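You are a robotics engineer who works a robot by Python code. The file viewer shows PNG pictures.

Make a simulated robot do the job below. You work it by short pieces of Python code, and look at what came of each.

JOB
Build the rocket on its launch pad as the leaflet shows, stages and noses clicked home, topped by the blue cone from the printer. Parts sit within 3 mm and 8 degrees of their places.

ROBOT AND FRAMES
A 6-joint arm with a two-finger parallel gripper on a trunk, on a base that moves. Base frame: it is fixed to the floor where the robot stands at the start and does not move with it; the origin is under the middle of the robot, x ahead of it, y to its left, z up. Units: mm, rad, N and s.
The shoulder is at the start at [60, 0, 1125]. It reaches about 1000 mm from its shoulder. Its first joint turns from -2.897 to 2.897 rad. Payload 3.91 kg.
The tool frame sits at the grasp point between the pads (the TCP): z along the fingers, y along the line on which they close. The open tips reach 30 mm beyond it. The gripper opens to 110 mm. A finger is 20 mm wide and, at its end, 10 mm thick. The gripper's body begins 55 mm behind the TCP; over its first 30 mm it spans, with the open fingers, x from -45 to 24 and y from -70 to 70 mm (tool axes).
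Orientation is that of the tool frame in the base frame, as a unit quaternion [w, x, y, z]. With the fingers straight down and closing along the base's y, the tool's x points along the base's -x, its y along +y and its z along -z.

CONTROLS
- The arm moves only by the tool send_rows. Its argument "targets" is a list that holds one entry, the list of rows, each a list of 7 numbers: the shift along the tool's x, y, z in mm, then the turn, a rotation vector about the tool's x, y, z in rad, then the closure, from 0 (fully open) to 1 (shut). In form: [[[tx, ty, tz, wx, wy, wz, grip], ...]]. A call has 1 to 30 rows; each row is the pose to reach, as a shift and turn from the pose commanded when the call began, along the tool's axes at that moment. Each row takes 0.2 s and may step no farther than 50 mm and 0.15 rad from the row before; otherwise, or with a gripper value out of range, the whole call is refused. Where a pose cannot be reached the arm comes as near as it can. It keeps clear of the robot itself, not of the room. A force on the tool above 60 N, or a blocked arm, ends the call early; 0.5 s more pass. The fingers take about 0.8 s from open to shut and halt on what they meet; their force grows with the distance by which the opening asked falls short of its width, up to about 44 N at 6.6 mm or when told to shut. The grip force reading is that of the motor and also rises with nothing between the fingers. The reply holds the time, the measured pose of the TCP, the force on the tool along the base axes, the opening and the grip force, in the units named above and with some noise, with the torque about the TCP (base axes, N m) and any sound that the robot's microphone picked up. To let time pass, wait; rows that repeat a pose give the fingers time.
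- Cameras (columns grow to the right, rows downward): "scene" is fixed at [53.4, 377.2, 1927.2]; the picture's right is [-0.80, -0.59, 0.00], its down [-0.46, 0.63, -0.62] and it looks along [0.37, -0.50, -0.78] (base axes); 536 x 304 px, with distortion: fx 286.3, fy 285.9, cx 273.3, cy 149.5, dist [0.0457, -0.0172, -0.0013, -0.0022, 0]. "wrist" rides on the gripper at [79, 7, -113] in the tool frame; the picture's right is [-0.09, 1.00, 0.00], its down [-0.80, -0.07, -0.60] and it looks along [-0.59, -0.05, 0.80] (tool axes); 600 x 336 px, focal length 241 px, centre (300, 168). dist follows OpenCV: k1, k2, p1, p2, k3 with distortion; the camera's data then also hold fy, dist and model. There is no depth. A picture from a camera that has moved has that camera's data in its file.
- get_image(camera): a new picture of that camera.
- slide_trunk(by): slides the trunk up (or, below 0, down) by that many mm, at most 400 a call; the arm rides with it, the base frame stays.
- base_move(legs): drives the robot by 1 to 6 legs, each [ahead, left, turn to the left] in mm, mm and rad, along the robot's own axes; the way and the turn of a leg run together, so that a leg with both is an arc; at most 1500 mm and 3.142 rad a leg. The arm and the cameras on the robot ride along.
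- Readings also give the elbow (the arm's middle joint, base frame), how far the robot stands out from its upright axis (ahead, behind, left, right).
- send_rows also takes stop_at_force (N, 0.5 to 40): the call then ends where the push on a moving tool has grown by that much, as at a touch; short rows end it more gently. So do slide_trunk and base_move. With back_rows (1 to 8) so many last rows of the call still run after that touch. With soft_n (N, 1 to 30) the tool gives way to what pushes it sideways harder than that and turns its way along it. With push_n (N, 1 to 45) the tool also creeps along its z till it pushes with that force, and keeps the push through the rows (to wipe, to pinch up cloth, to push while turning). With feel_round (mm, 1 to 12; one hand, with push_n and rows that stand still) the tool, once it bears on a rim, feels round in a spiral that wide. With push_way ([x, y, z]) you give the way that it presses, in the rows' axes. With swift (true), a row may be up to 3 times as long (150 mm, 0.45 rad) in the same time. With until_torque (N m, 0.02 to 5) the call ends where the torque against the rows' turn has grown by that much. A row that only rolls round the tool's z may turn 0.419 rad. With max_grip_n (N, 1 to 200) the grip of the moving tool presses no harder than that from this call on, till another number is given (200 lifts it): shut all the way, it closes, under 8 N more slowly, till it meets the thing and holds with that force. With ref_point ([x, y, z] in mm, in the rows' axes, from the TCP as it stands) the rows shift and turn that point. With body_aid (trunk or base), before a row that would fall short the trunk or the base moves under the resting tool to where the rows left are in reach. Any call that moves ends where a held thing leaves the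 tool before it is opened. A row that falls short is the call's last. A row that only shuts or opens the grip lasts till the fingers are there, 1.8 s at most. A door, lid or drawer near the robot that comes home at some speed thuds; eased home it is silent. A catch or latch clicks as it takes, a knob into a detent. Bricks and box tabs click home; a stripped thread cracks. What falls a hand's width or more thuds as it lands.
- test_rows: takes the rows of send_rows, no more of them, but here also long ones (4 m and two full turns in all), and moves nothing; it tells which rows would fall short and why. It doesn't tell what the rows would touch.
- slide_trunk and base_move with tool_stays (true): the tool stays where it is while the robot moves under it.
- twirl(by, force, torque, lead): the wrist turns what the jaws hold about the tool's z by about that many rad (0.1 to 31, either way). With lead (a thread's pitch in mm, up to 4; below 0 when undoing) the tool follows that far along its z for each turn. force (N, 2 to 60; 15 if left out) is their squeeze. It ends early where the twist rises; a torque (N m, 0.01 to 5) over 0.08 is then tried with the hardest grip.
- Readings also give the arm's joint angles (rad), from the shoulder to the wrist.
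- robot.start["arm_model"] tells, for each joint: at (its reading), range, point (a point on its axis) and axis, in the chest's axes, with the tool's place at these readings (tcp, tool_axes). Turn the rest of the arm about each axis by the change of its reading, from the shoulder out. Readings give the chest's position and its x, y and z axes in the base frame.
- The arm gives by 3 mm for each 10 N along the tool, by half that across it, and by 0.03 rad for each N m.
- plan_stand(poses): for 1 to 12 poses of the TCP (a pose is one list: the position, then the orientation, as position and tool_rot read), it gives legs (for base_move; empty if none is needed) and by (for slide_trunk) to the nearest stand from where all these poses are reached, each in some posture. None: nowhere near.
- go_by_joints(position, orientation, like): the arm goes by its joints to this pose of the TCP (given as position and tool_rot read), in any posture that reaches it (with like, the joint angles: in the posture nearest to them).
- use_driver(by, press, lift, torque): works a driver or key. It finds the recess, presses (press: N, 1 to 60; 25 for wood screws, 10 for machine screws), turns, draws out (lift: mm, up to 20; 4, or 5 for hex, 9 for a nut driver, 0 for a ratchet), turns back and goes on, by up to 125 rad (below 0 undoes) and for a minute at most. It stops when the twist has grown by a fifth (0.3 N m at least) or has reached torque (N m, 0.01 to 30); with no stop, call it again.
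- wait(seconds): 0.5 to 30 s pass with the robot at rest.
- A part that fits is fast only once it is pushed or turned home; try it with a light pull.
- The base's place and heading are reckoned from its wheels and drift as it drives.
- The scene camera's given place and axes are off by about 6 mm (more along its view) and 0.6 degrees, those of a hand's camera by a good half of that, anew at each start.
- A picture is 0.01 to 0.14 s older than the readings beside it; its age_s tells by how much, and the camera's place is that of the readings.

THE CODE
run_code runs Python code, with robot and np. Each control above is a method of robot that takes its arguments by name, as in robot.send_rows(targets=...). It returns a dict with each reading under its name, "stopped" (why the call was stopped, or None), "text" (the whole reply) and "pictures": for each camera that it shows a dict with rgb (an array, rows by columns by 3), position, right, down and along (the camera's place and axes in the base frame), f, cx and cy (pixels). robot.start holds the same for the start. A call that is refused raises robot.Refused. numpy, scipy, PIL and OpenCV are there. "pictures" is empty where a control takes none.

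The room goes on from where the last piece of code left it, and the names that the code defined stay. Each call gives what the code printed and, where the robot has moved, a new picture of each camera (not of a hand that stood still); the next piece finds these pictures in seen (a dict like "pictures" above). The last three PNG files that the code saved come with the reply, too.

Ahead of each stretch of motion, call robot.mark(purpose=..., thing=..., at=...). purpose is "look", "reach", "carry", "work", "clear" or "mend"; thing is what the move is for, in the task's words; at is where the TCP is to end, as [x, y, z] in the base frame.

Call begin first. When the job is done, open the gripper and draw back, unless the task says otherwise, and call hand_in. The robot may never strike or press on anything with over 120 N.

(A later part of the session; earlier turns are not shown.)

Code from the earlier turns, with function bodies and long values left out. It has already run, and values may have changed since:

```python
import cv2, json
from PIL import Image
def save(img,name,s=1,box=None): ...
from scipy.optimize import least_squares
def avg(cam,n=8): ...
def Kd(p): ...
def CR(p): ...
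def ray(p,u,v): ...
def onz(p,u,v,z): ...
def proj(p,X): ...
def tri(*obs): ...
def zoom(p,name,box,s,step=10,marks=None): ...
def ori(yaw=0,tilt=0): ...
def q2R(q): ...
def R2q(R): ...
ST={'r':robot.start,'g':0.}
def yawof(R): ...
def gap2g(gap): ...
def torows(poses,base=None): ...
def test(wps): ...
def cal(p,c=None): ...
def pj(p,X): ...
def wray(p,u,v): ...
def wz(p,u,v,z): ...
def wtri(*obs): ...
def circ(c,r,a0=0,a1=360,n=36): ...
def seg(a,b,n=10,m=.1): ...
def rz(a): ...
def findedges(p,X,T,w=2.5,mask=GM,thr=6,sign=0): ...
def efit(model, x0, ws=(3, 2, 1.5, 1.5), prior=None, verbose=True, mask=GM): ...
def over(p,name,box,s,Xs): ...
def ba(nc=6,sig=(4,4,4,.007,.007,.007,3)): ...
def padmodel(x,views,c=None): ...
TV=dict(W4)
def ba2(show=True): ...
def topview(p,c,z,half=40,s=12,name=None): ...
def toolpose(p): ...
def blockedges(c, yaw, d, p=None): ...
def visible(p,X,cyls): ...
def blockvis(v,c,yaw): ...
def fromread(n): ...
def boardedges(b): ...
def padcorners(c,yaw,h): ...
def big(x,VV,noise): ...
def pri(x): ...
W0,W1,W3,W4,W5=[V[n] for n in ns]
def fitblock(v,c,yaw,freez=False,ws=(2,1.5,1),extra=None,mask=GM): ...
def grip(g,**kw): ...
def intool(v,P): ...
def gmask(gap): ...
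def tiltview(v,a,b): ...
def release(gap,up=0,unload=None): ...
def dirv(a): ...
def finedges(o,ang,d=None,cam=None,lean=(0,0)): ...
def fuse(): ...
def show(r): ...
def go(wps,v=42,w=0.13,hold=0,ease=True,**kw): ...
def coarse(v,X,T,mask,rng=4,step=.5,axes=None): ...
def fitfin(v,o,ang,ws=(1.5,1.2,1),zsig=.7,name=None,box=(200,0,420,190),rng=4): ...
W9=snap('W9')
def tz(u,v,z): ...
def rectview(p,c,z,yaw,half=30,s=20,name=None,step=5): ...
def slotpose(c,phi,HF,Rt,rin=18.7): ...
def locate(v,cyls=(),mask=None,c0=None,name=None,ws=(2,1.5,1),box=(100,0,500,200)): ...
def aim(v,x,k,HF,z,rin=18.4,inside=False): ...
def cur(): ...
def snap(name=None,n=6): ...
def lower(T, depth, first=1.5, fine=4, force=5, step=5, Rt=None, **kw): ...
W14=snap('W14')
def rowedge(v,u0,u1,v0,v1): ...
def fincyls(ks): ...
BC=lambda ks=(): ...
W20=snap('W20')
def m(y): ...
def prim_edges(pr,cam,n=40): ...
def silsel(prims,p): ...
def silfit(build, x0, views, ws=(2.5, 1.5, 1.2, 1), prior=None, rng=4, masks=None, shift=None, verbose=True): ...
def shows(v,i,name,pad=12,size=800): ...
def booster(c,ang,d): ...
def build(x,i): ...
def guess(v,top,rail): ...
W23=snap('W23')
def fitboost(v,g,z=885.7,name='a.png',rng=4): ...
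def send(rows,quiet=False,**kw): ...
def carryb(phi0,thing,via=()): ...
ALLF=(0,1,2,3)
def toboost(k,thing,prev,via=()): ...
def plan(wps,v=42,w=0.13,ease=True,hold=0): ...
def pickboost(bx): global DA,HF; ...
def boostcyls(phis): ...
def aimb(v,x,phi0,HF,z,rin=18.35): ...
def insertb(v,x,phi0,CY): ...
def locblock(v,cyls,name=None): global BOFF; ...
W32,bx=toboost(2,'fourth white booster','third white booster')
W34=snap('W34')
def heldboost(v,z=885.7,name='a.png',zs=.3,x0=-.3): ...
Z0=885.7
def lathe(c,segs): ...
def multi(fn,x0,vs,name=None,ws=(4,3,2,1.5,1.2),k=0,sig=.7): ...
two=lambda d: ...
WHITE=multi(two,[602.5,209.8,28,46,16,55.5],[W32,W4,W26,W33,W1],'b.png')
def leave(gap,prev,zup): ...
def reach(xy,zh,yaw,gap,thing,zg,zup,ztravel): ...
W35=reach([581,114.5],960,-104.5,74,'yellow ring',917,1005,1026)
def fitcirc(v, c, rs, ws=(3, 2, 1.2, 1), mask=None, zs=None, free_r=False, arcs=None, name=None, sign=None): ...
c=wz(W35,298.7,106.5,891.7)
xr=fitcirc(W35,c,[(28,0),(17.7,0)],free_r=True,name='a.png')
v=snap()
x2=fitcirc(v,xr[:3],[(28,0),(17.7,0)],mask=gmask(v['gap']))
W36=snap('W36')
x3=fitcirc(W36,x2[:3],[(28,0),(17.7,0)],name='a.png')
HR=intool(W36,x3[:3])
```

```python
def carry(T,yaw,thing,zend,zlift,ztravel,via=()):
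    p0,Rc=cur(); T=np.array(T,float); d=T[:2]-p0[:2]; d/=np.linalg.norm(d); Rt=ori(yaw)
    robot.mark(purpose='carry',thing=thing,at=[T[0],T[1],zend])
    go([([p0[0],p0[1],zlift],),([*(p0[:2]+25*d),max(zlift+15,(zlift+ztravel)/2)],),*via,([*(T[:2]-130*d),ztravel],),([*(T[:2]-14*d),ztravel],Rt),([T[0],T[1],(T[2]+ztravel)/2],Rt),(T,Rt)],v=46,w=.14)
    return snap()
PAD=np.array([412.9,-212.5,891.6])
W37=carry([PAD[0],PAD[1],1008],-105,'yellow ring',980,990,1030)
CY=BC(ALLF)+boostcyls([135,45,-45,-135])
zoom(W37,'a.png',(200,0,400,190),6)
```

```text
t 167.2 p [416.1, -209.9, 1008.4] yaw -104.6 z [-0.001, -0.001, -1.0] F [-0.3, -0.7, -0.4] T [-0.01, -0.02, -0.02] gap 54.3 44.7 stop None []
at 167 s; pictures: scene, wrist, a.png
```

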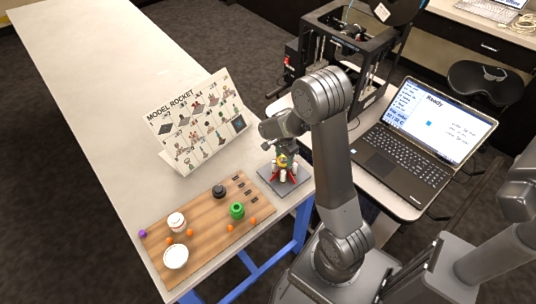

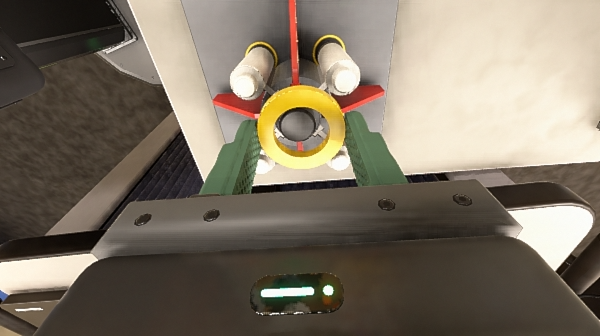

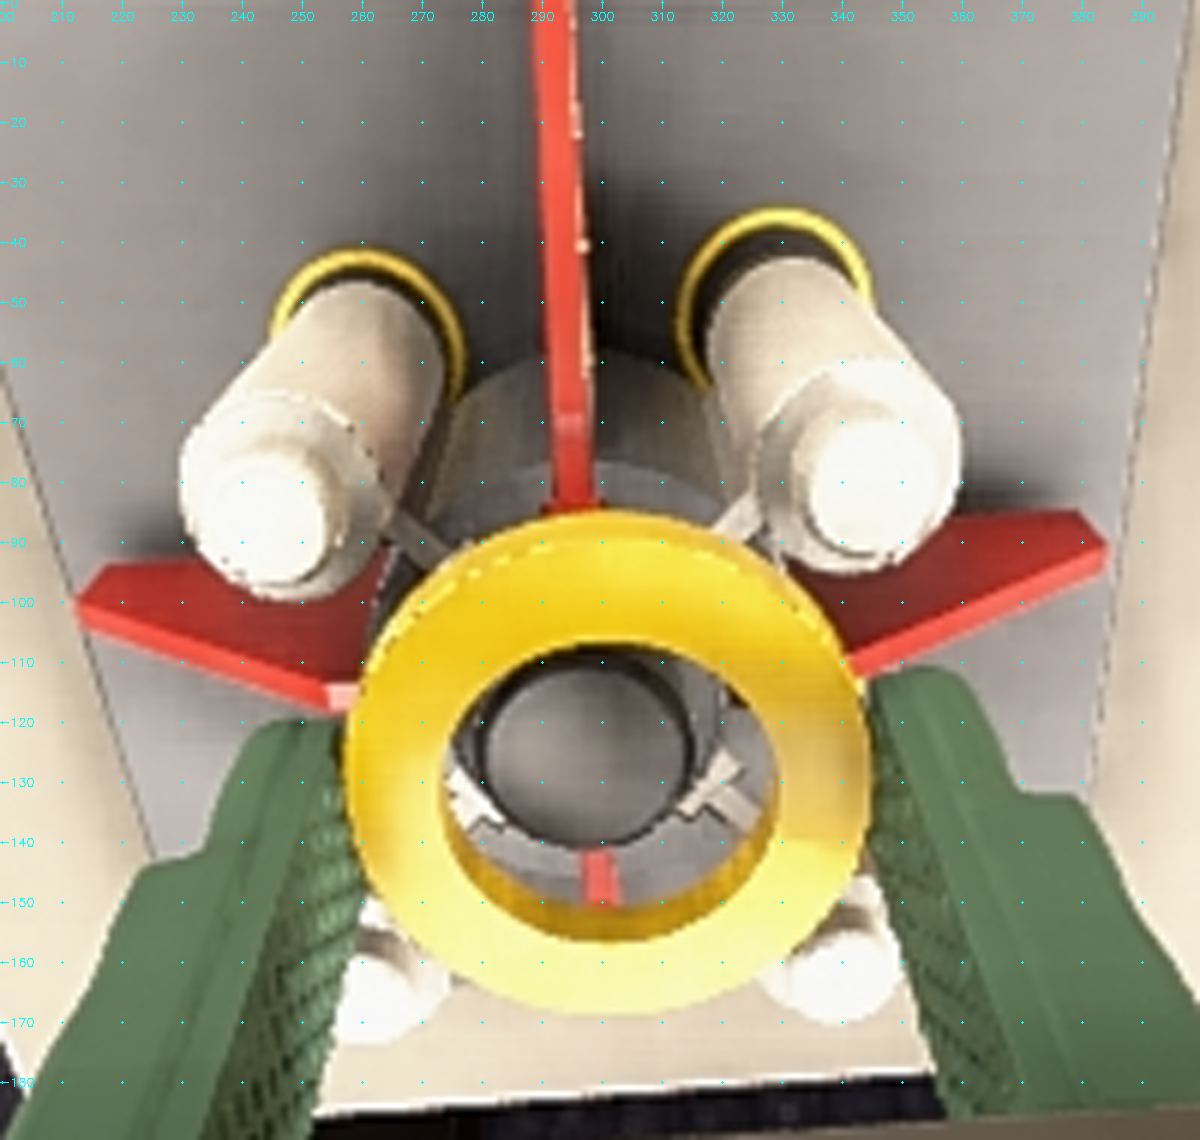

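```python
def heldmask(v,c,segs,grow=2):
    M=gmask(v['gap']); tv=cal(TV)
    for r0,z0,r1,z1 in segs:
        P=np.concatenate([circ([c[0],c[1],c[2]-z0],r0+grow)[0],circ([c[0],c[1],c[2]-z1],r1+grow)[0]])
        cv2.fillConvexPoly(M,cv2.convexHull(np.round(pj(tv,P)).astype(np.int32)),1)
    return M
BOFF=np.array([-.1,.1,0])
def aimc(v,c,H,z):
    # put the held part's base point H (tool) at c, z above it
    T=np.array(c,float)+[0,0,z]-v['R'].apply(H); print('shift',(T-v['tcp']).round(2)); return T
HRb=HR+[0,0,7.8]; RS=[(28,0,28,8)]
x=locate(W37,CY,mask=heldmask(W37,HRb,RS),name='a.png'); T=aimc(W37,x[:3]+BOFF+[0,0,55.7],HRb,11)
r=go([(np.r_[T[:2],1003],),(T,)],v=6,ease=False,stop_at_force=5)
v=snap(); x=locate(v,CY,mask=heldmask(v,HRb,RS),name='a.png'); T=aimc(v,x[:3]+BOFF+[0,0,55.7],HRb,0)
r=lower(T,14,first=.7,force=6,step=3)
v=snap(); x=locate(v,CY,mask=heldmask(v,HRb,RS),name='a.png'); T=aimc(v,x[:3]+BOFF+[0,0,55.7],HRb,0)
```

```text
n 53 med 0.133 x [412.287, -212.798, 890.944, -14.432, -0.058, -0.221] sd [0.1, 0.088, 0.139, 0.068, 0.593, 0.611]
shift [ -3.92  -2.86 -18.5 ]
t 168.4 p [410.5, -214.3, 989.4] yaw -104.6 z [-0.001, -0.0, -1.0] F [0.5, 0.5, 0.2] T [0.05, 0.01, 0.0] gap 54.3 43.9 stop None []
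n 49 med 0.118 x [412.872, -211.969, 891.576, -14.541, 0.353, -0.233] sd [0.079, 0.07, 0.098, 0.054, 0.579, 0.543]
shift [ 2.21  2.35 -9.85]
t 170.4 p [412.1, -211.4, 979.7] yaw -104.7 z [-0.001, -0.0, -1.0] F [0.7, 0.0, -0.4] T [-0.01, 0.02, 0.03] gap 54.3 44.5 stop stopped in row 7: the force on the tool changed by as much as was asked; the commanded pose now lies on the row's line, as far along as the tool got []
n 53 med 0.144 x [412.218, -212.087, 891.065, -14.623, 1.208, -0.43] sd [0.101, 0.109, 0.111, 0.065, 1.089, 0.727]
shift [ 0.03 -0.69 -0.67]
at 170 s; pictures: scene, wrist, a.png
```

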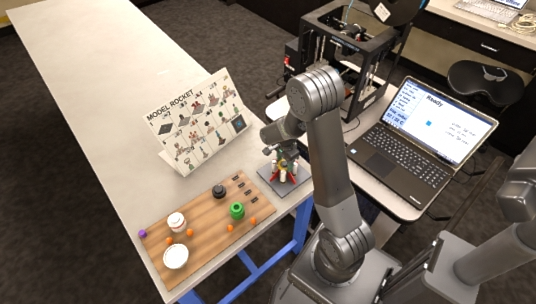

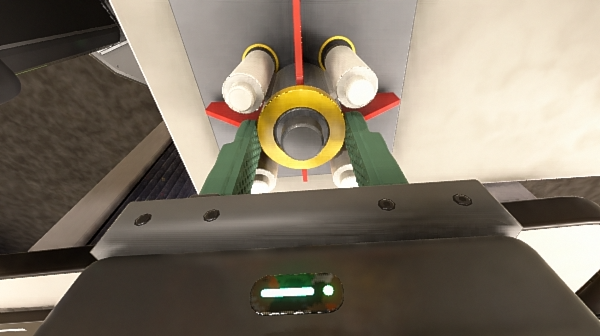

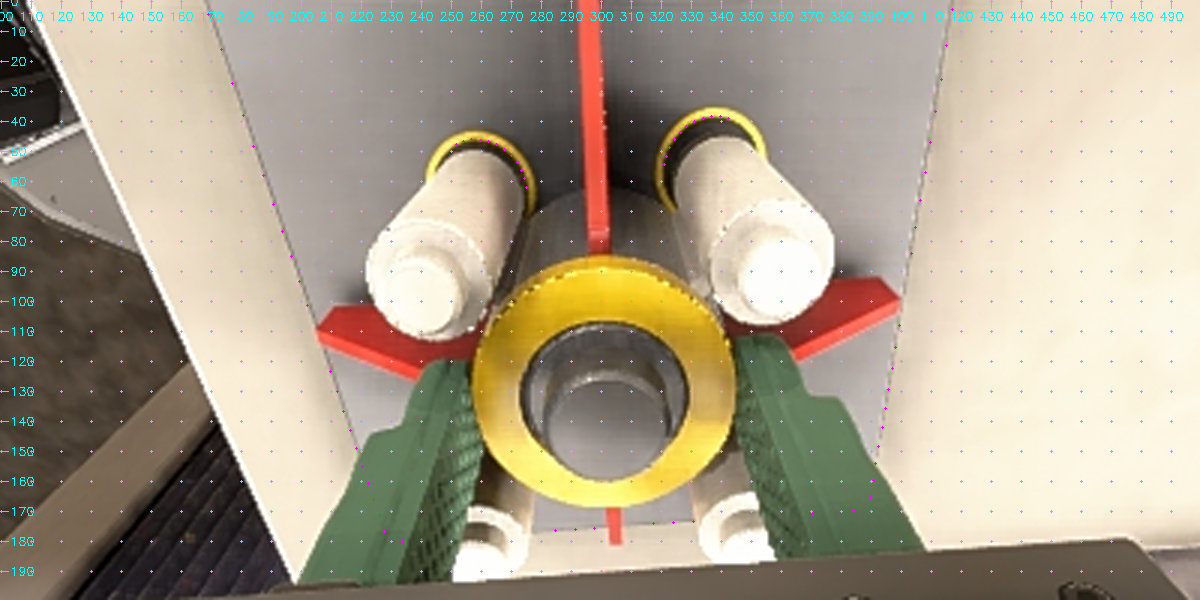

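```python
zoom(v,'b.png',(240,70,360,190),7)
leave(66,'yellow ring',1010)
W38=reach(WHITE[:2]+[.5,0],990,-104.5,74,'white stage',940,1008,1028)
zoom(W38,'a.png',(230,30,380,180),7)
```

```text
t 171.3 p [412.1, -212.3, 979.5] yaw -105.2 z [-0.001, 0.001, -1.0] F [0.2, -0.5, 0.0] T [0.01, 0.01, 0.0] gap 65.3 0.1 stop None ['mean force: [0.06, -0.04, 0.13]']
t 175.0 p [601.3, 209.4, 990.5] yaw -104.7 z [0.002, 0.001, -1.0] F [0.0, 0.6, -0.1] T [-0.02, 0.02, 0.03] gap 73.6 0.1 stop None []
at 175 s; pictures: scene, wrist, b.png, a.png
```

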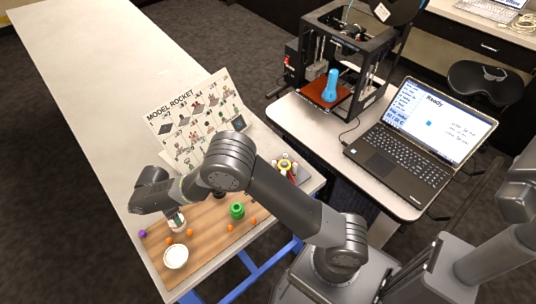

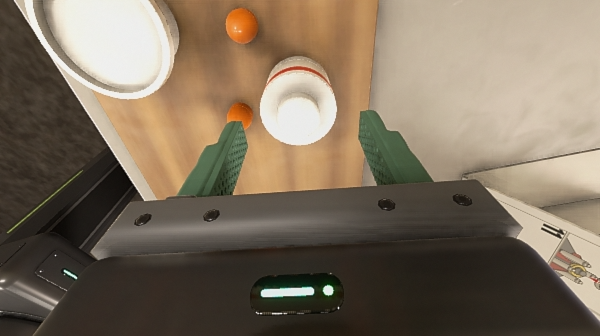

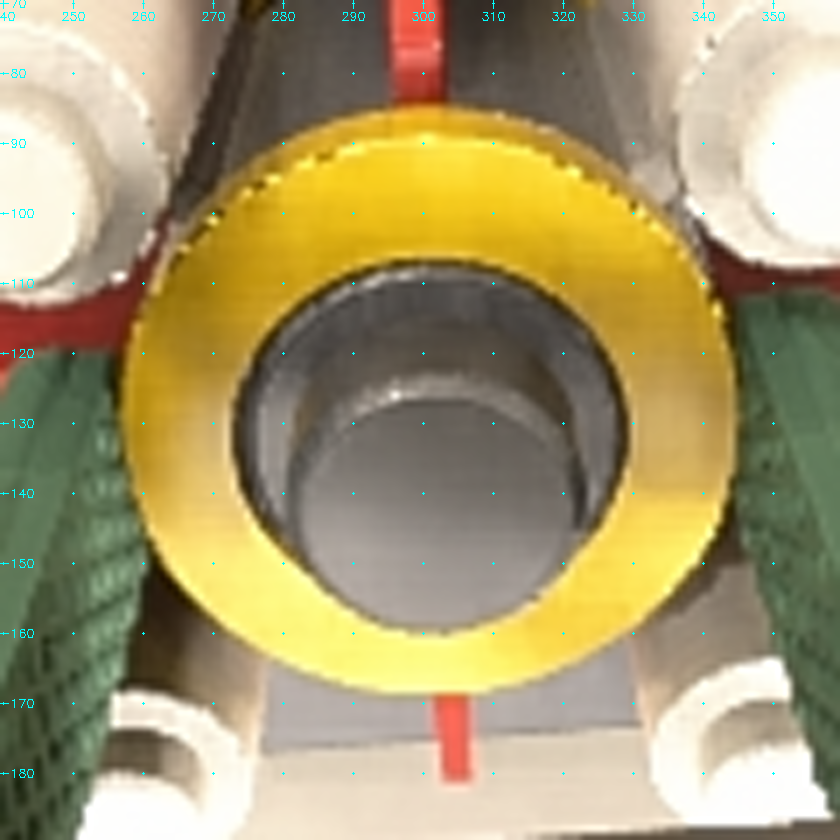

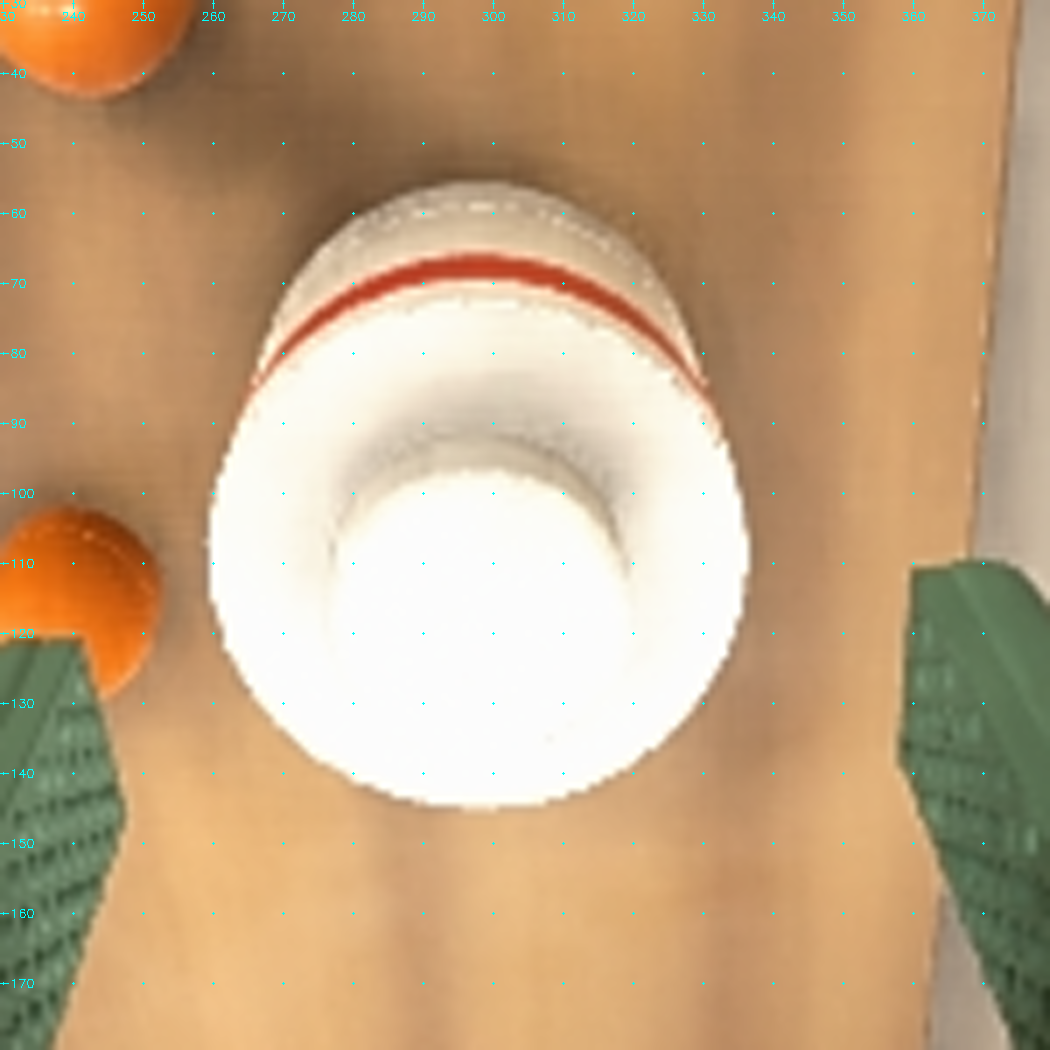

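```python
def fitround(v,c,segs,name='a.png',zs=.5,rng=4,mask=None,ws=(2.5,1.5,1),z=None):
    z=Z0 if z is None else z
    x=silfit(lambda x,i:lathe(x[:3],segs),[c[0],c[1],z],[v],rng=rng,ws=ws,prior=lambda x:(x[2]-z)/zs*.3,masks=None if mask is None else [mask])
    if name: shows(v,0,name,size=600)
    return x
WS=[(28.1,0,28.1,48.5),(15,48.5,15,59)]
x=silfit(lambda x,i:lathe(x[:3],[(28.1,0,28.1,x[3])]),[601.5,210,885.7,48.5],[W38],prior=lambda x:(x[2]-885.7)/.7*.3); WS[0]=(28.1,0,28.1,x[3]); WS[1]=(15,x[3],15,x[3]+10)
r=go([([x[0],x[1],975],ori(-104.5),gap2g(68)),([x[0],x[1],x[2]+50],)],v=22)
r=grip(1.0)
W39=snap('W39'); x2=fitround(W39,x,WS,rng=2); HW=intool(W39,x2); print(HW)
```

```text
n 73 med 0.112 x [599.64, 210.55, 885.9, 48.58] sd [0.03, 0.05, 0.29, 0.26]
t 176.4 p [599.7, 210.9, 936.9] yaw -104.6 z [0.001, -0.001, -1.0] F [-0.1, -0.6, 0.6] T [0.0, 0.01, 0.0] gap 67.6 0.0 stop None []
t 177.7 p [600.2, 210.4, 935.8] yaw -104.6 z [0.004, 0.001, -1.0] F [0.0, -0.5, -0.1] T [0.01, 0.0, -0.01] gap 54.0 43.7 stop None ['mean force: [-0.22, -0.25, 0.07]']
n 36 med 0.074 x [600.22, 209.97, 885.52] sd [0.02, 0.03, 0.06]
[-0.47 -0.11 50.31]
at 178 s; pictures: scene, wrist, a.png
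```

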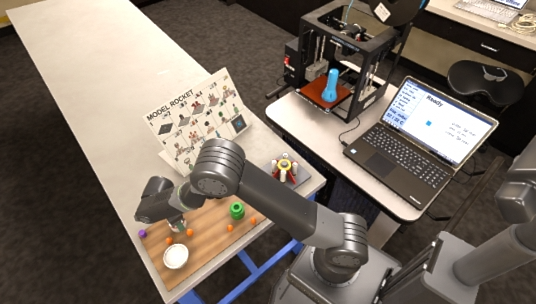

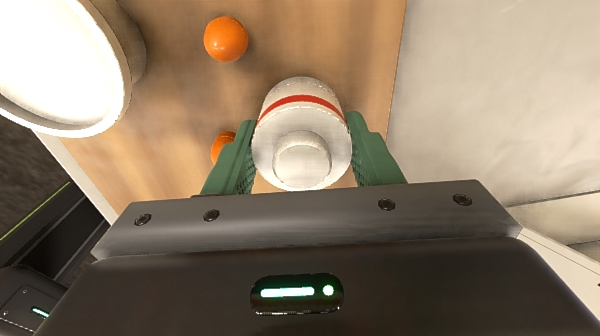

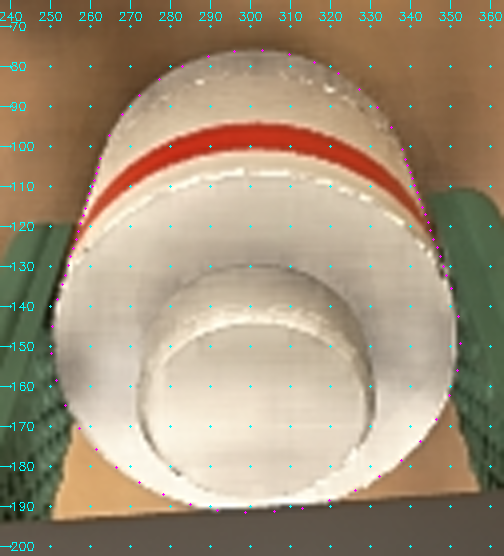

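```python
PAD=np.array([412.6,-212.3,891.3])
W40=carry([PAD[0],PAD[1],1027],-104.5,'white stage',1005,1005,1048)
HS=[(28,0,28,49)]
x=locate(W40,CY,mask=heldmask(W40,HW,HS),name='a.png'); T=aimc(W40,x[:3]+BOFF+[0,0,55.7+8],HW,13)
```

```text
t 181.6 p [414.6, -210.9, 1029.0] yaw -104.6 z [0.005, 0.002, -1.0] F [1.0, -0.3, -0.9] T [0.01, 0.01, -0.01] gap 54.0 43.6 stop None []
n 50 med 0.122 x [412.449, -212.533, 891.991, -14.538, 0.173, 0.088] sd [0.099, 0.09, 0.157, 0.058, 0.558, 0.547]
shift [-2.28 -1.19 -9.99]
at 182 s; pictures: scene, wrist, a.png
```

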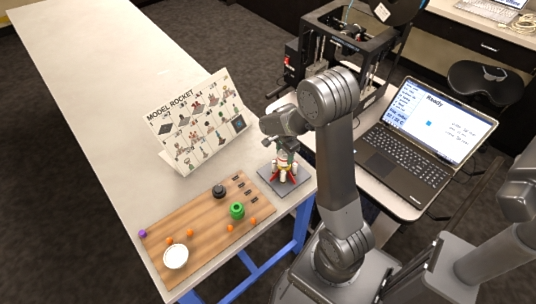

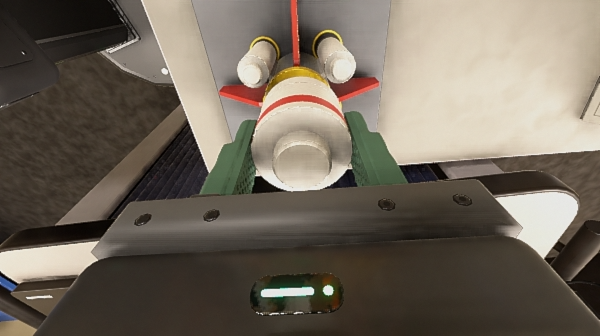

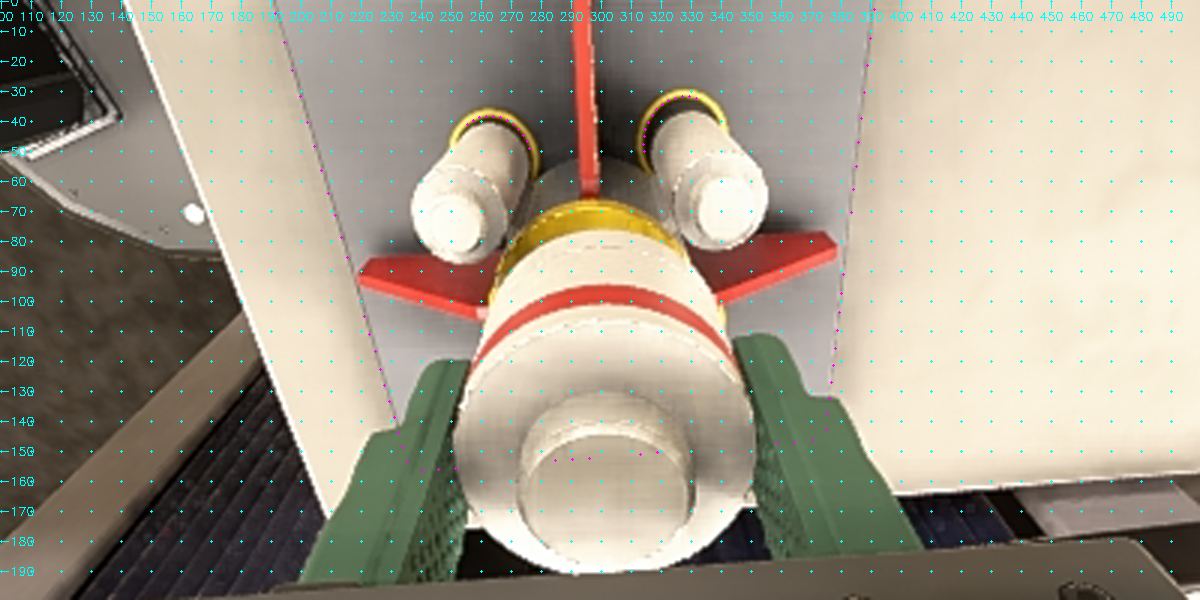

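```python
def part(T,g=.7):
    p0,_=cur(); return np.r_[p0[:2]+(T[:2]-p0[:2])*g,T[2]]
r=go([(part(T),)],v=4,ease=False,stop_at_force=5)
v=snap(); x=locate(v,CY,mask=heldmask(v,HW,HS)); T=aimc(v,x[:3]+BOFF+[0,0,63.7],HW,0)
r=lower(part(T,.85),17,first=.7,force=6,step=3)
v=snap(); x=locate(v,CY,mask=heldmask(v,HW,HS),name='a.png'); T=aimc(v,x[:3]+BOFF+[0,0,63.7],HW,0)
```

```text
t 182.6 p [412.0, -210.8, 1017.2] yaw -104.6 z [0.004, -0.0, -1.0] F [0.0, -1.4, 1.3] T [-0.06, -0.04, 0.04] gap 54.0 43.8 stop None []
n 50 med 0.125 x [412.103, -212.127, 891.61, -14.538, 0.292, 0.066] sd [0.094, 0.088, 0.138, 0.058, 0.596, 0.554]
shift [ -0.01  -0.78 -11.61]
t 184.7 p [411.6, -212.7, 1007.0] yaw -104.6 z [0.002, 0.0, -1.0] F [-0.5, -0.1, -0.5] T [-0.09, 0.06, -0.01] gap 54.0 44.1 stop stopped in row 8: the force on the tool changed by as much as was asked; the commanded pose now lies on the row's line, as far along as the tool got ['heard: snap']
n 50 med 0.121 x [411.432, -213.098, 891.526, -14.591, 0.02, -0.099] sd [0.088, 0.075, 0.123, 0.058, 0.537, 0.537]
shift [-0.08  0.09 -1.47]
at 185 s; pictures: scene, wrist, a.png
```

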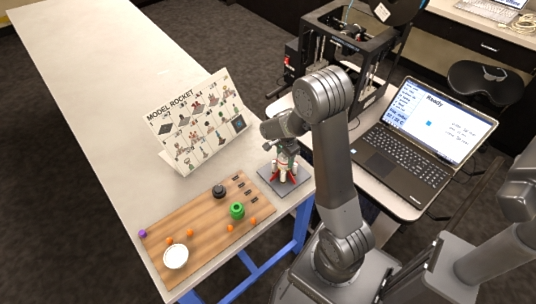

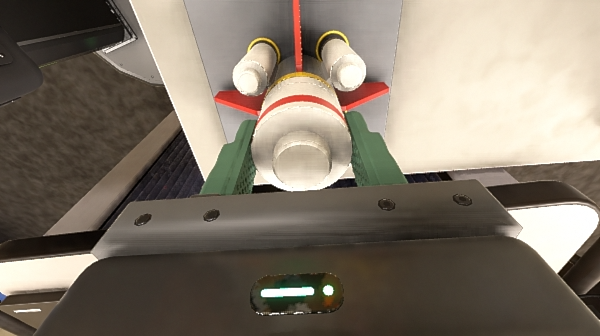

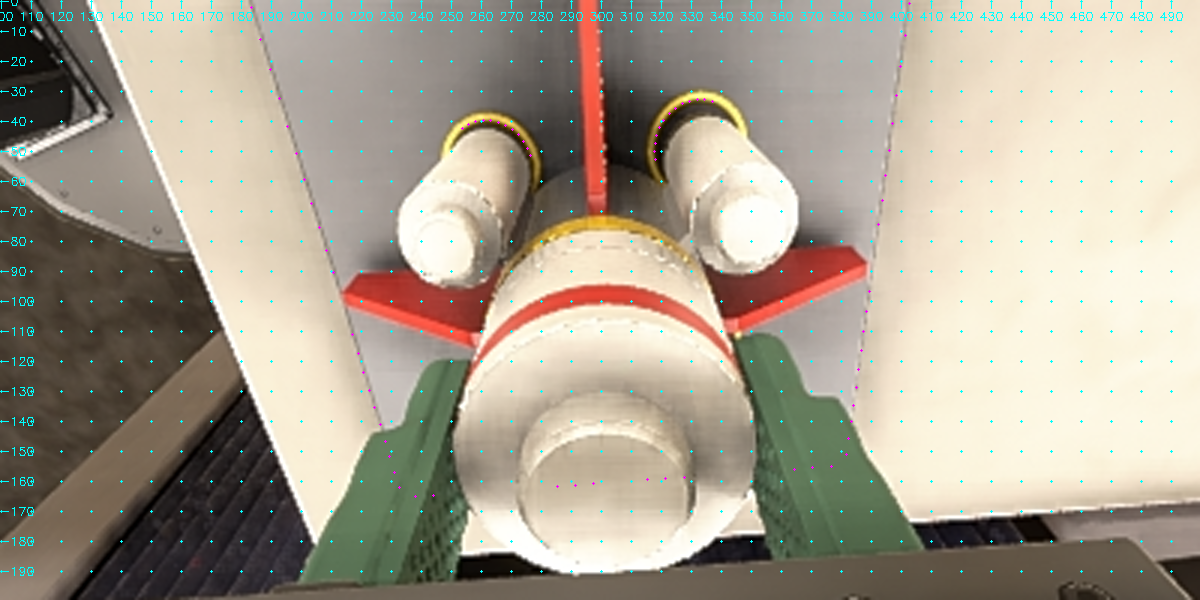

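```python
robot.mark(purpose='work',thing='white stage',at=[412,-213,1005])
r=send([[0,0,0,0,0,0,1]]*5,push_n=25)
vp=snap(); x=locate(vp,CY,mask=heldmask(vp,HW,HS)); T=aimc(vp,x[:3]+BOFF+[0,0,63.7],HW,0); x2=fitround(vp,vp['tcp'],WS,rng=2,z=vp['tcp'][2]-50.3,zs=2); print(intool(vp,x2))
u=r['force'][2]*.3
r=send([[0,0,-u*.5,0,0,0,1],[0,0,-u,0,0,0,1],[0,0,-u-1.5,0,0,0,1],[0,0,-u-3,0,0,0,1],[0,0,-u-3,0,0,0,1],[0,0,-u-3,0,0,0,1],[0,0,-u-3,0,0,0,1]])
vq=snap(); x=locate(vq,CY,mask=heldmask(vq,HW,HS)); T=aimc(vq,x[:3]+BOFF+[0,0,63.7],HW,0)
Image.fromarray(np.vstack([cv2.resize(a['rgb'][20:125,200:400],None,fx=6,fy=6,interpolation=cv2.INTER_CUBIC) for a in(vp,vq)])).save('a.png')
```

```text
t 185.9 p [411.7, -212.5, 1006.9] yaw -104.6 z [0.001, -0.002, -1.0] F [-1.1, -0.2, 23.8] T [-0.03, 0.26, -0.01] gap 54.0 43.7 stop None ['mean force: [-0.98, 0.32, 19.98]']
n 49 med 0.131 x [411.444, -213.124, 891.65, -14.6, 0.134, -0.079] sd [0.096, 0.083, 0.136, 0.064, 0.592, 0.581]
shift [-0.18  0.02 -1.26]
n 35 med 0.228 x [411.64, -212.92, 956.95] sd [0.07, 0.12, 0.22]
[-0.33 -0.02 49.96]
t 187.4 p [411.7, -212.7, 1007.0] yaw -104.6 z [0.001, 0.0, -1.0] F [-0.5, -0.6, -1.4] T [-0.1, 0.09, 0.02] gap 54.0 43.6 stop None ['mean force: [-0.95, -0.36, -1.19]']
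n 48 med 0.127 x [411.427, -213.15, 891.324, -14.555, 0.09, -0.239] sd [0.098, 0.081, 0.147, 0.066, 0.571, 0.59]
shift [-0.22  0.1  -1.66]
at 187 s; pictures: scene, wrist, a.png
```

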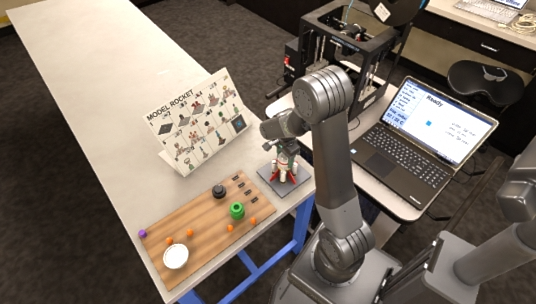

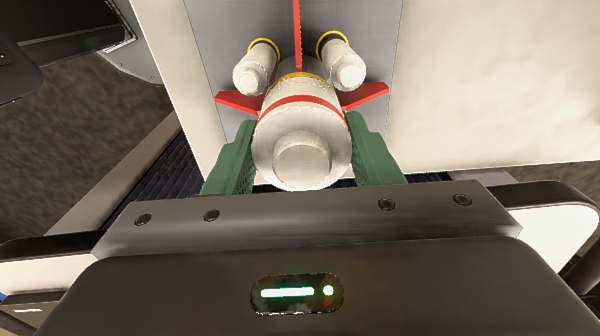

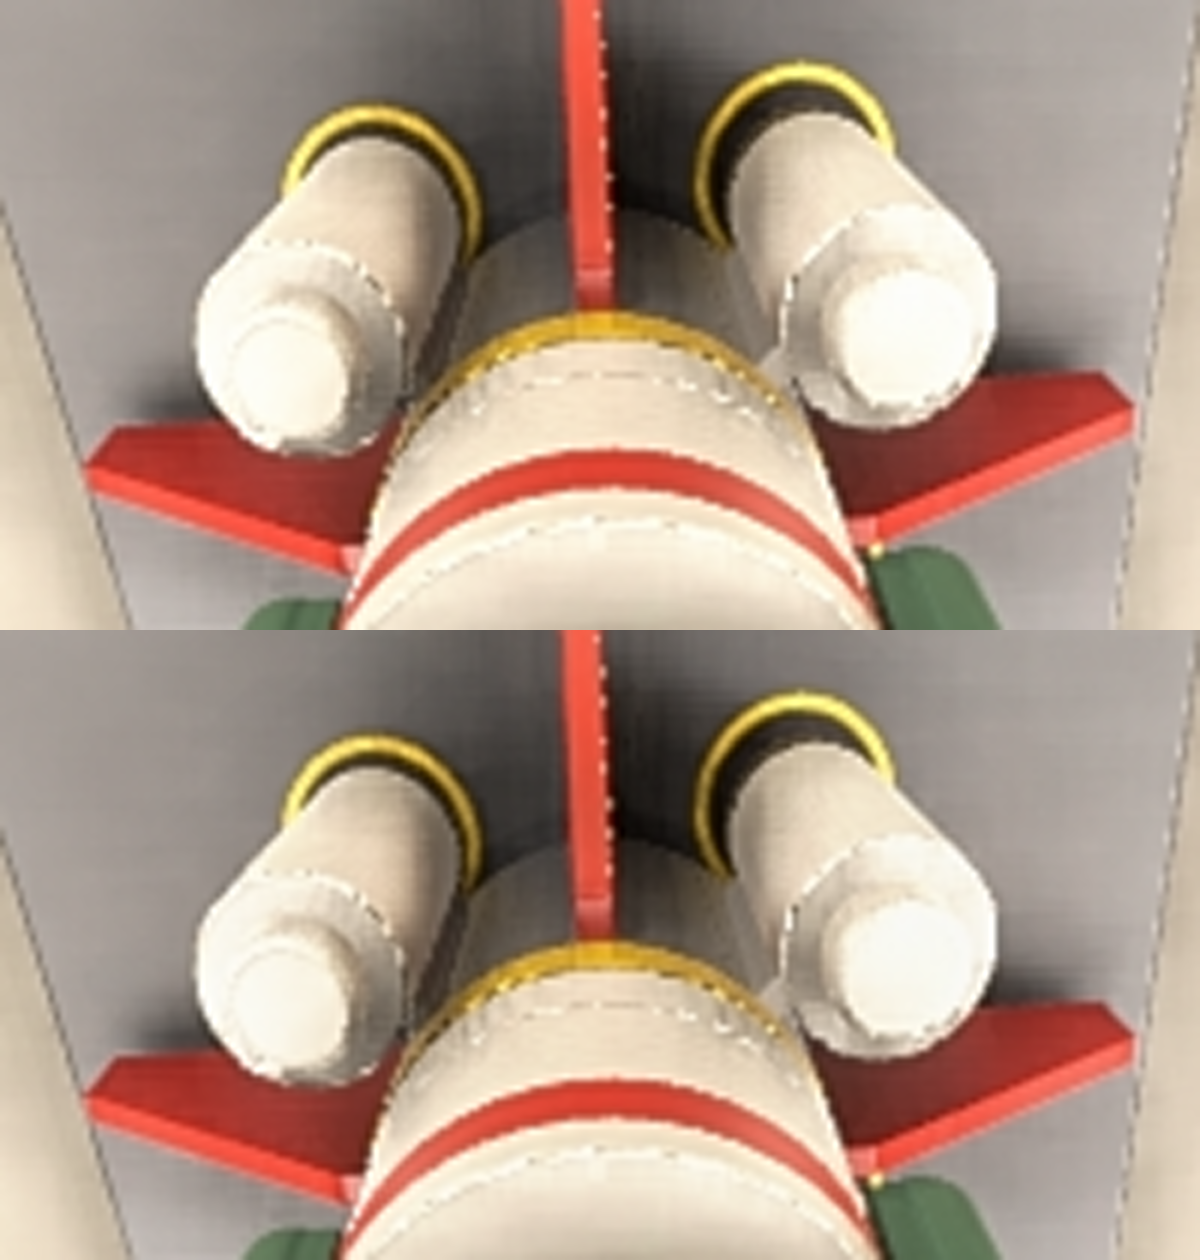

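```python
r=send([[0,0,-1.2,0,0,0,1],[0,0,-2.5,0,0,0,1],[0,0,-2.5,0,0,0,1],[0,0,-2.5,0,0,0,1]])
vq=snap(); x=locate(vq,CY,mask=heldmask(vq,HW,HS)); T=aimc(vq,x[:3]+BOFF+[0,0,63.7],HW,0)
Image.fromarray(np.vstack([cv2.resize(a['rgb'][20:125,200:400],None,fx=6,fy=6,interpolation=cv2.INTER_CUBIC) for a in(vp,vq)])).save('a.png')
```

```text
t 188.3 p [412.7, -212.3, 1009.8] yaw -104.5 z [0.001, 0.002, -1.0] F [-0.9, -1.7, -2.1] T [-0.03, 0.09, 0.02] gap 54.0 44.1 stop None ['mean force: [-0.82, -0.07, -2.57]']
n 49 med 0.122 x [412.289, -212.473, 891.228, -14.398, -0.006, -0.255] sd [0.092, 0.079, 0.128, 0.059, 0.545, 0.571]
shift [-0.31  0.2  -4.52]
at 188 s; pictures: scene, wrist, a.png
```

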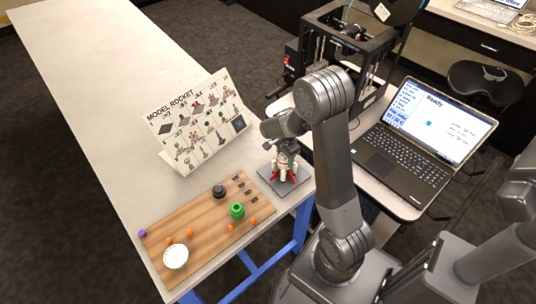

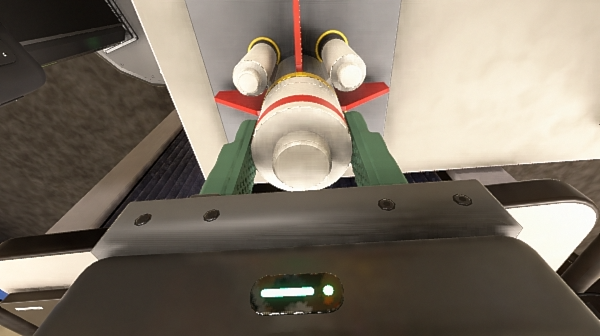

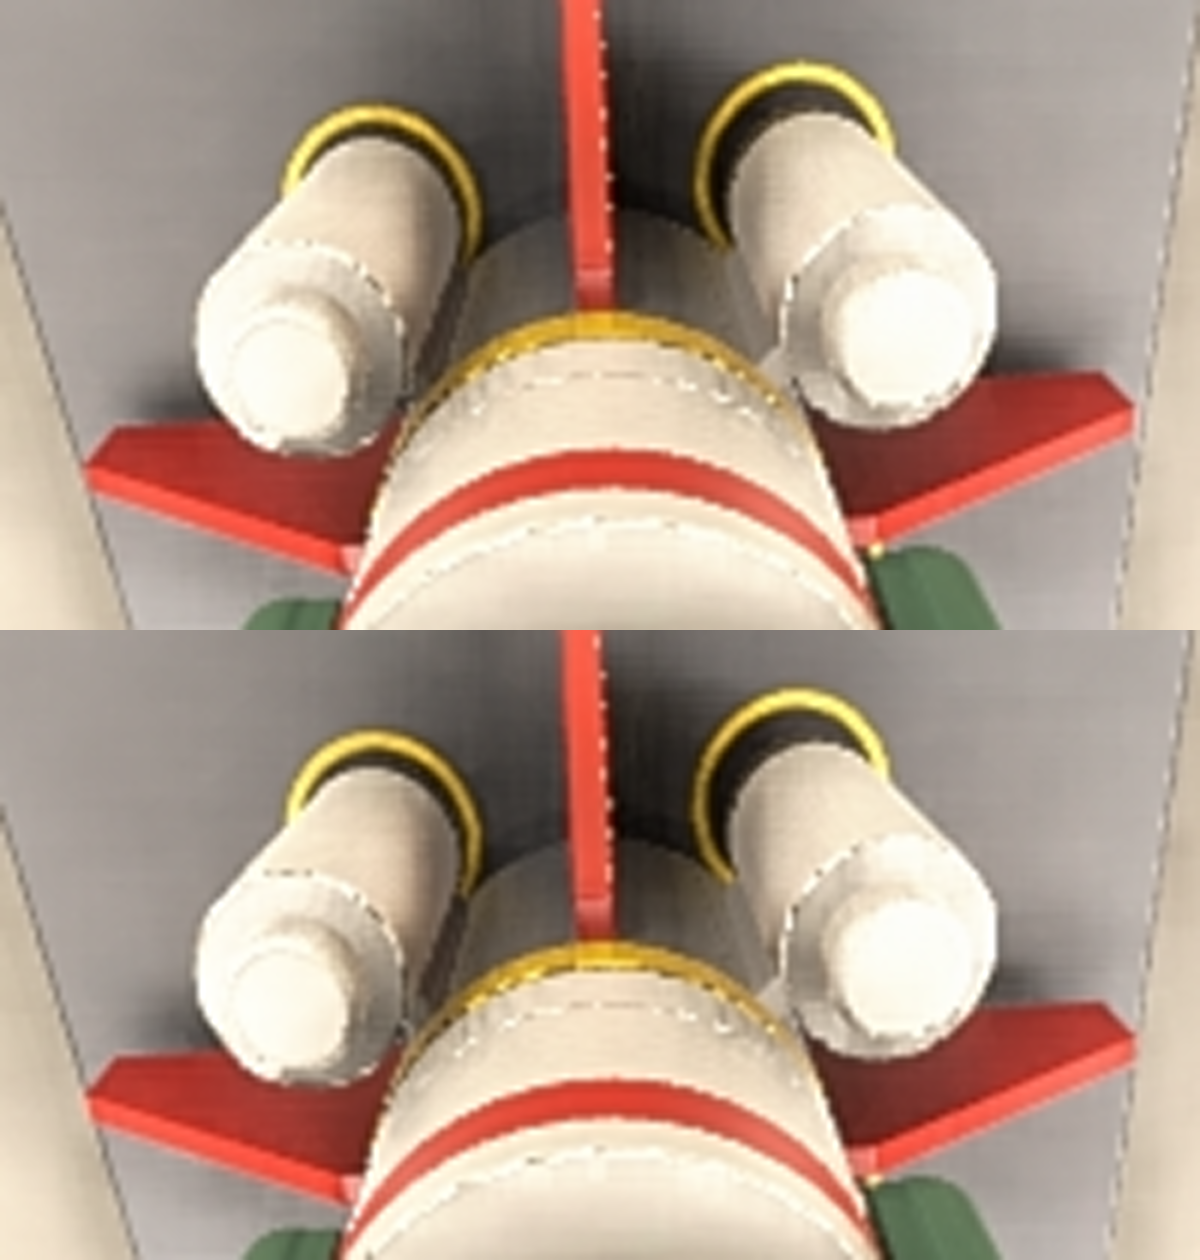

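```python
r=send([[0,0,z,0,0,0,1] for z in(1.5,3,4.5,6,7.5)],stop_at_force=6)
v=snap(); x=locate(v,CY,mask=heldmask(v,HW,HS)); T=aimc(v,x[:3]+BOFF+[0,0,63.7],HW,0)
def nose(d):
    r,h0,H,e=d; zs=np.array([0,.3,.55,.75,.9,1.]); rs=r*np.maximum(1-zs**2,.01)**e
    return [(r,0,r,h0)]+[(rs[i],h0+(H-h0)*zs[i],rs[i+1],h0+(H-h0)*zs[i+1]) for i in range(5)]
def nose_hull(c,d,p):
    r,h0,H,e=d; zs=np.linspace(0,1,16); P=[circ(c,r,n=60)[0]]+[circ(np.array(c)+[0,0,h0+(H-h0)*z],r*max(1-z*z,1e-4)**e,n=60)[0] for z in zs]; return np.concatenate(P)
def fitnose(vs,c,d=None,free=False,masks=None,zs=.5,name=None,ws=(3,2,1.5,1),z=None):
    z=Z0 if z is None else z; ps=[cal(v) for v in vs]; masks=[gmask(v['gap']) for v in vs] if masks is None else masks
    x=np.r_[c[:2],z,ND if d is None else d,np.zeros(3*len(vs))]
    def P(x,i): return nose_hull(x[:3]+x[7+3*i:10+3*i],x[3:7],None)
    x0=x.copy(); sg=np.r_[50,50,zs,[3,3,6,.3] if free else [1e-3]*4,[.7 if len(vs)>1 else 1e-3]*3*len(vs)]
    for w in ws:
        D=[]
        for i,p in enumerate(ps):
            X=P(x,i); uv=pj(p,X); idx=cv2.convexHull(uv.astype(np.float32),returnPoints=False)[:,0]; h=uv[idx]; t=np.roll(h,-1,0)-np.roll(h,1,0); t/=np.linalg.norm(t,axis=1)[:,None]
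            T=t@CR(p)[:2]; D.append((idx,*findedges(p,X[idx],T,w,mask=masks[i])))
        res=lambda x:np.concatenate([((pj(p,P(x,i)[D[i][0]])-D[i][1])*D[i][2]).sum(1)[D[i][3]] for i,p in enumerate(ps)]+[(x-x0)/sg*.3])
        s=least_squares(res,x,loss='soft_l1',f_scale=.3,x_scale='jac'); x=s.x
    print('nose',x[:7].round(2).tolist(),'med',np.median(abs(s.fun)).round(2))
    if name: ST['sil']=[P(x,0)[D[0][0]]]; shows(vs[0],0,name,size=500)
    return x[:7]
W20['gap']=22
xn=fitnose([W20,W35,W34 if False else W14,W9],[383.7,36.3],[11,7,28,.55],free=False,name=None) if False else None
xn=fitnose([W4,W32,W23,W5,W38],[576,270],[11,7,28,.55],free=True,name='b.png'); ND=xn[3:7]
NO={4:xn[:2],3:fitnose([W4,W32],[541,206.5])[:2],2:fitnose([W4,W5,W35],[434.3,109.8])[:2],1:fitnose([W5,W20,W14],[383.7,36.3],name='c.png')[:2]}
```

```text
t 189.9 p [412.6, -212.1, 1005.8] yaw -104.6 z [0.001, 0.0, -1.0] F [-0.9, -0.7, -0.4] T [-0.08, 0.07, -0.01] gap 54.0 43.9 stop stopped in row 5: the force on the tool changed by as much as was asked; the commanded pose now lies on the row's line, as far along as the tool got []
n 50 med 0.129 x [412.259, -212.402, 890.599, -14.513, 0.131, 0.054] sd [0.091, 0.081, 0.119, 0.058, 0.582, 0.57]
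shift [-0.26  0.19 -1.15]
nose [577.85, 271.9, 885.99, 10.83, 7.98, 29.78, 0.61] med 0.13
nose [541.58, 206.63, 886.51, 10.83, 7.98, 29.78, 0.61] med 0.14
nose [433.94, 108.1, 885.71, 10.83, 7.98, 29.78, 0.61] med 0.12
nose [382.36, 37.45, 884.6, 10.83, 7.98, 29.78, 0.61] med 0.12
at 190 s; pictures: scene, wrist, b.png, c.png
```

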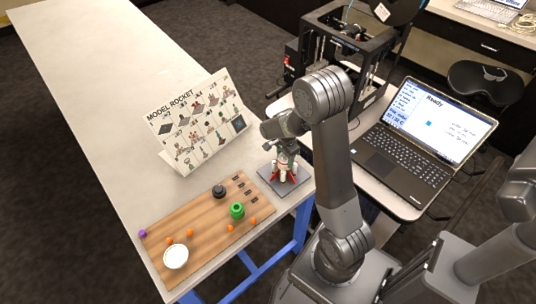

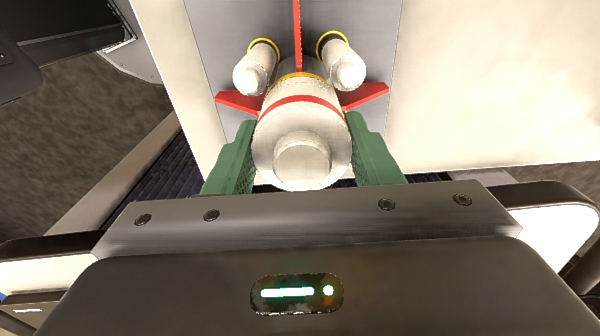

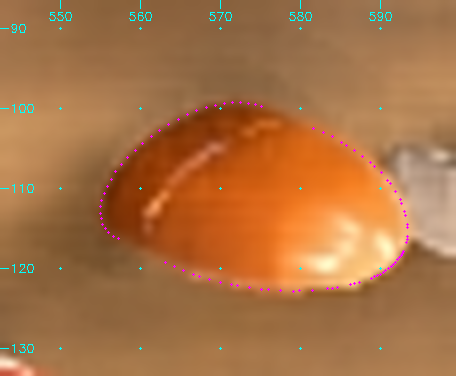

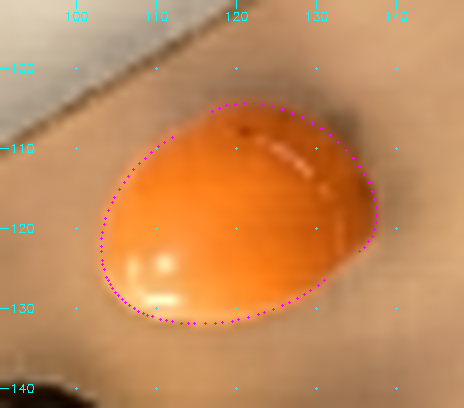

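```python
leave(68,'white stage',1052)
W41=reach(NO[1],960,-140,38,'first orange nose',917,1050,1062)
xn=fitnose([W41],NO[1],name='a.png',ws=(4,3,2,1))
```

```text
t 190.7 p [413.0, -211.9, 1006.3] yaw -104.6 z [0.0, 0.001, -1.0] F [0.5, 0.1, 0.4] T [-0.01, 0.0, -0.01] gap 68.0 0.1 stop None ['mean force: [-0.26, -0.3, -0.27]']
t 193.5 p [381.3, 37.2, 960.0] yaw -139.7 z [-0.001, -0.003, -1.0] F [0.3, 0.1, -0.1] T [0.0, 0.03, 0.01] gap 38.0 0.1 stop None []
nose [381.31, 36.45, 884.11, 10.83, 7.98, 29.78, 0.61] med 0.25
at 194 s; pictures: scene, wrist, a.png
```

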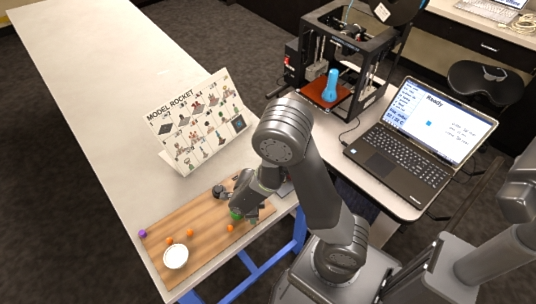

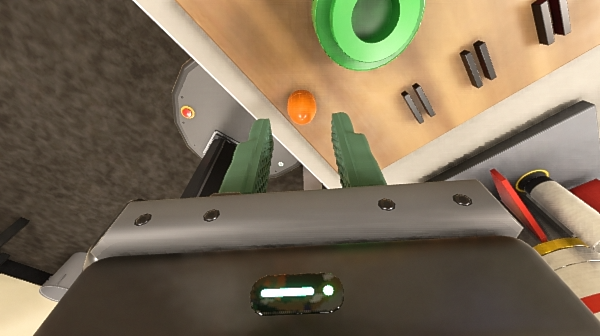

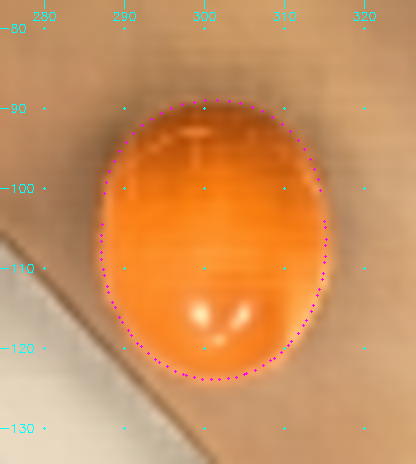

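```python
def picknose(v,c,yaw):
    xn=fitnose([v],c,zs=.03,ws=(4,3,2,1),z=885.5)
    go([([xn[0],xn[1],935],ori(yaw)),([xn[0],xn[1],917.6],)],v=15,stop_at_force=6,ease=False)
    grip(1.0); v=snap(); M=np.zeros((336,600),np.uint8); M[186:]=1; M[113:,:287]=1; M[110:,315:]=1
    x2=fitnose([v],v['tcp'],masks=[M],zs=.1,z=885.5,name='a.png'); H=intool(v,x2[:3]); print('held',H); return v,H
W42,HN=picknose(W41,NO[1],-140)
```

```text
nose [381.73, 36.72, 885.5, 10.83, 7.98, 29.78, 0.61] med 0.24
t 195.6 p [381.0, 36.2, 917.3] yaw -139.6 z [-0.001, -0.003, -1.0] F [-0.8, -1.1, 2.2] T [0.06, 0.01, -0.03] gap 38.0 0.0 stop None []
t 196.3 p [381.5, 35.5, 916.8] yaw -139.9 z [-0.003, -0.002, -1.0] F [0.5, -1.1, 1.6] T [0.02, -0.01, -0.03] gap 20.4 44.4 stop None ['mean force: [-0.3, -0.51, 2.08]']
nose [381.19, 35.35, 883.41, 10.83, 7.98, 29.78, 0.61] med 0.18
held [-0.25 -0.08 33.36]
at 196 s; pictures: scene, wrist, a.png
```

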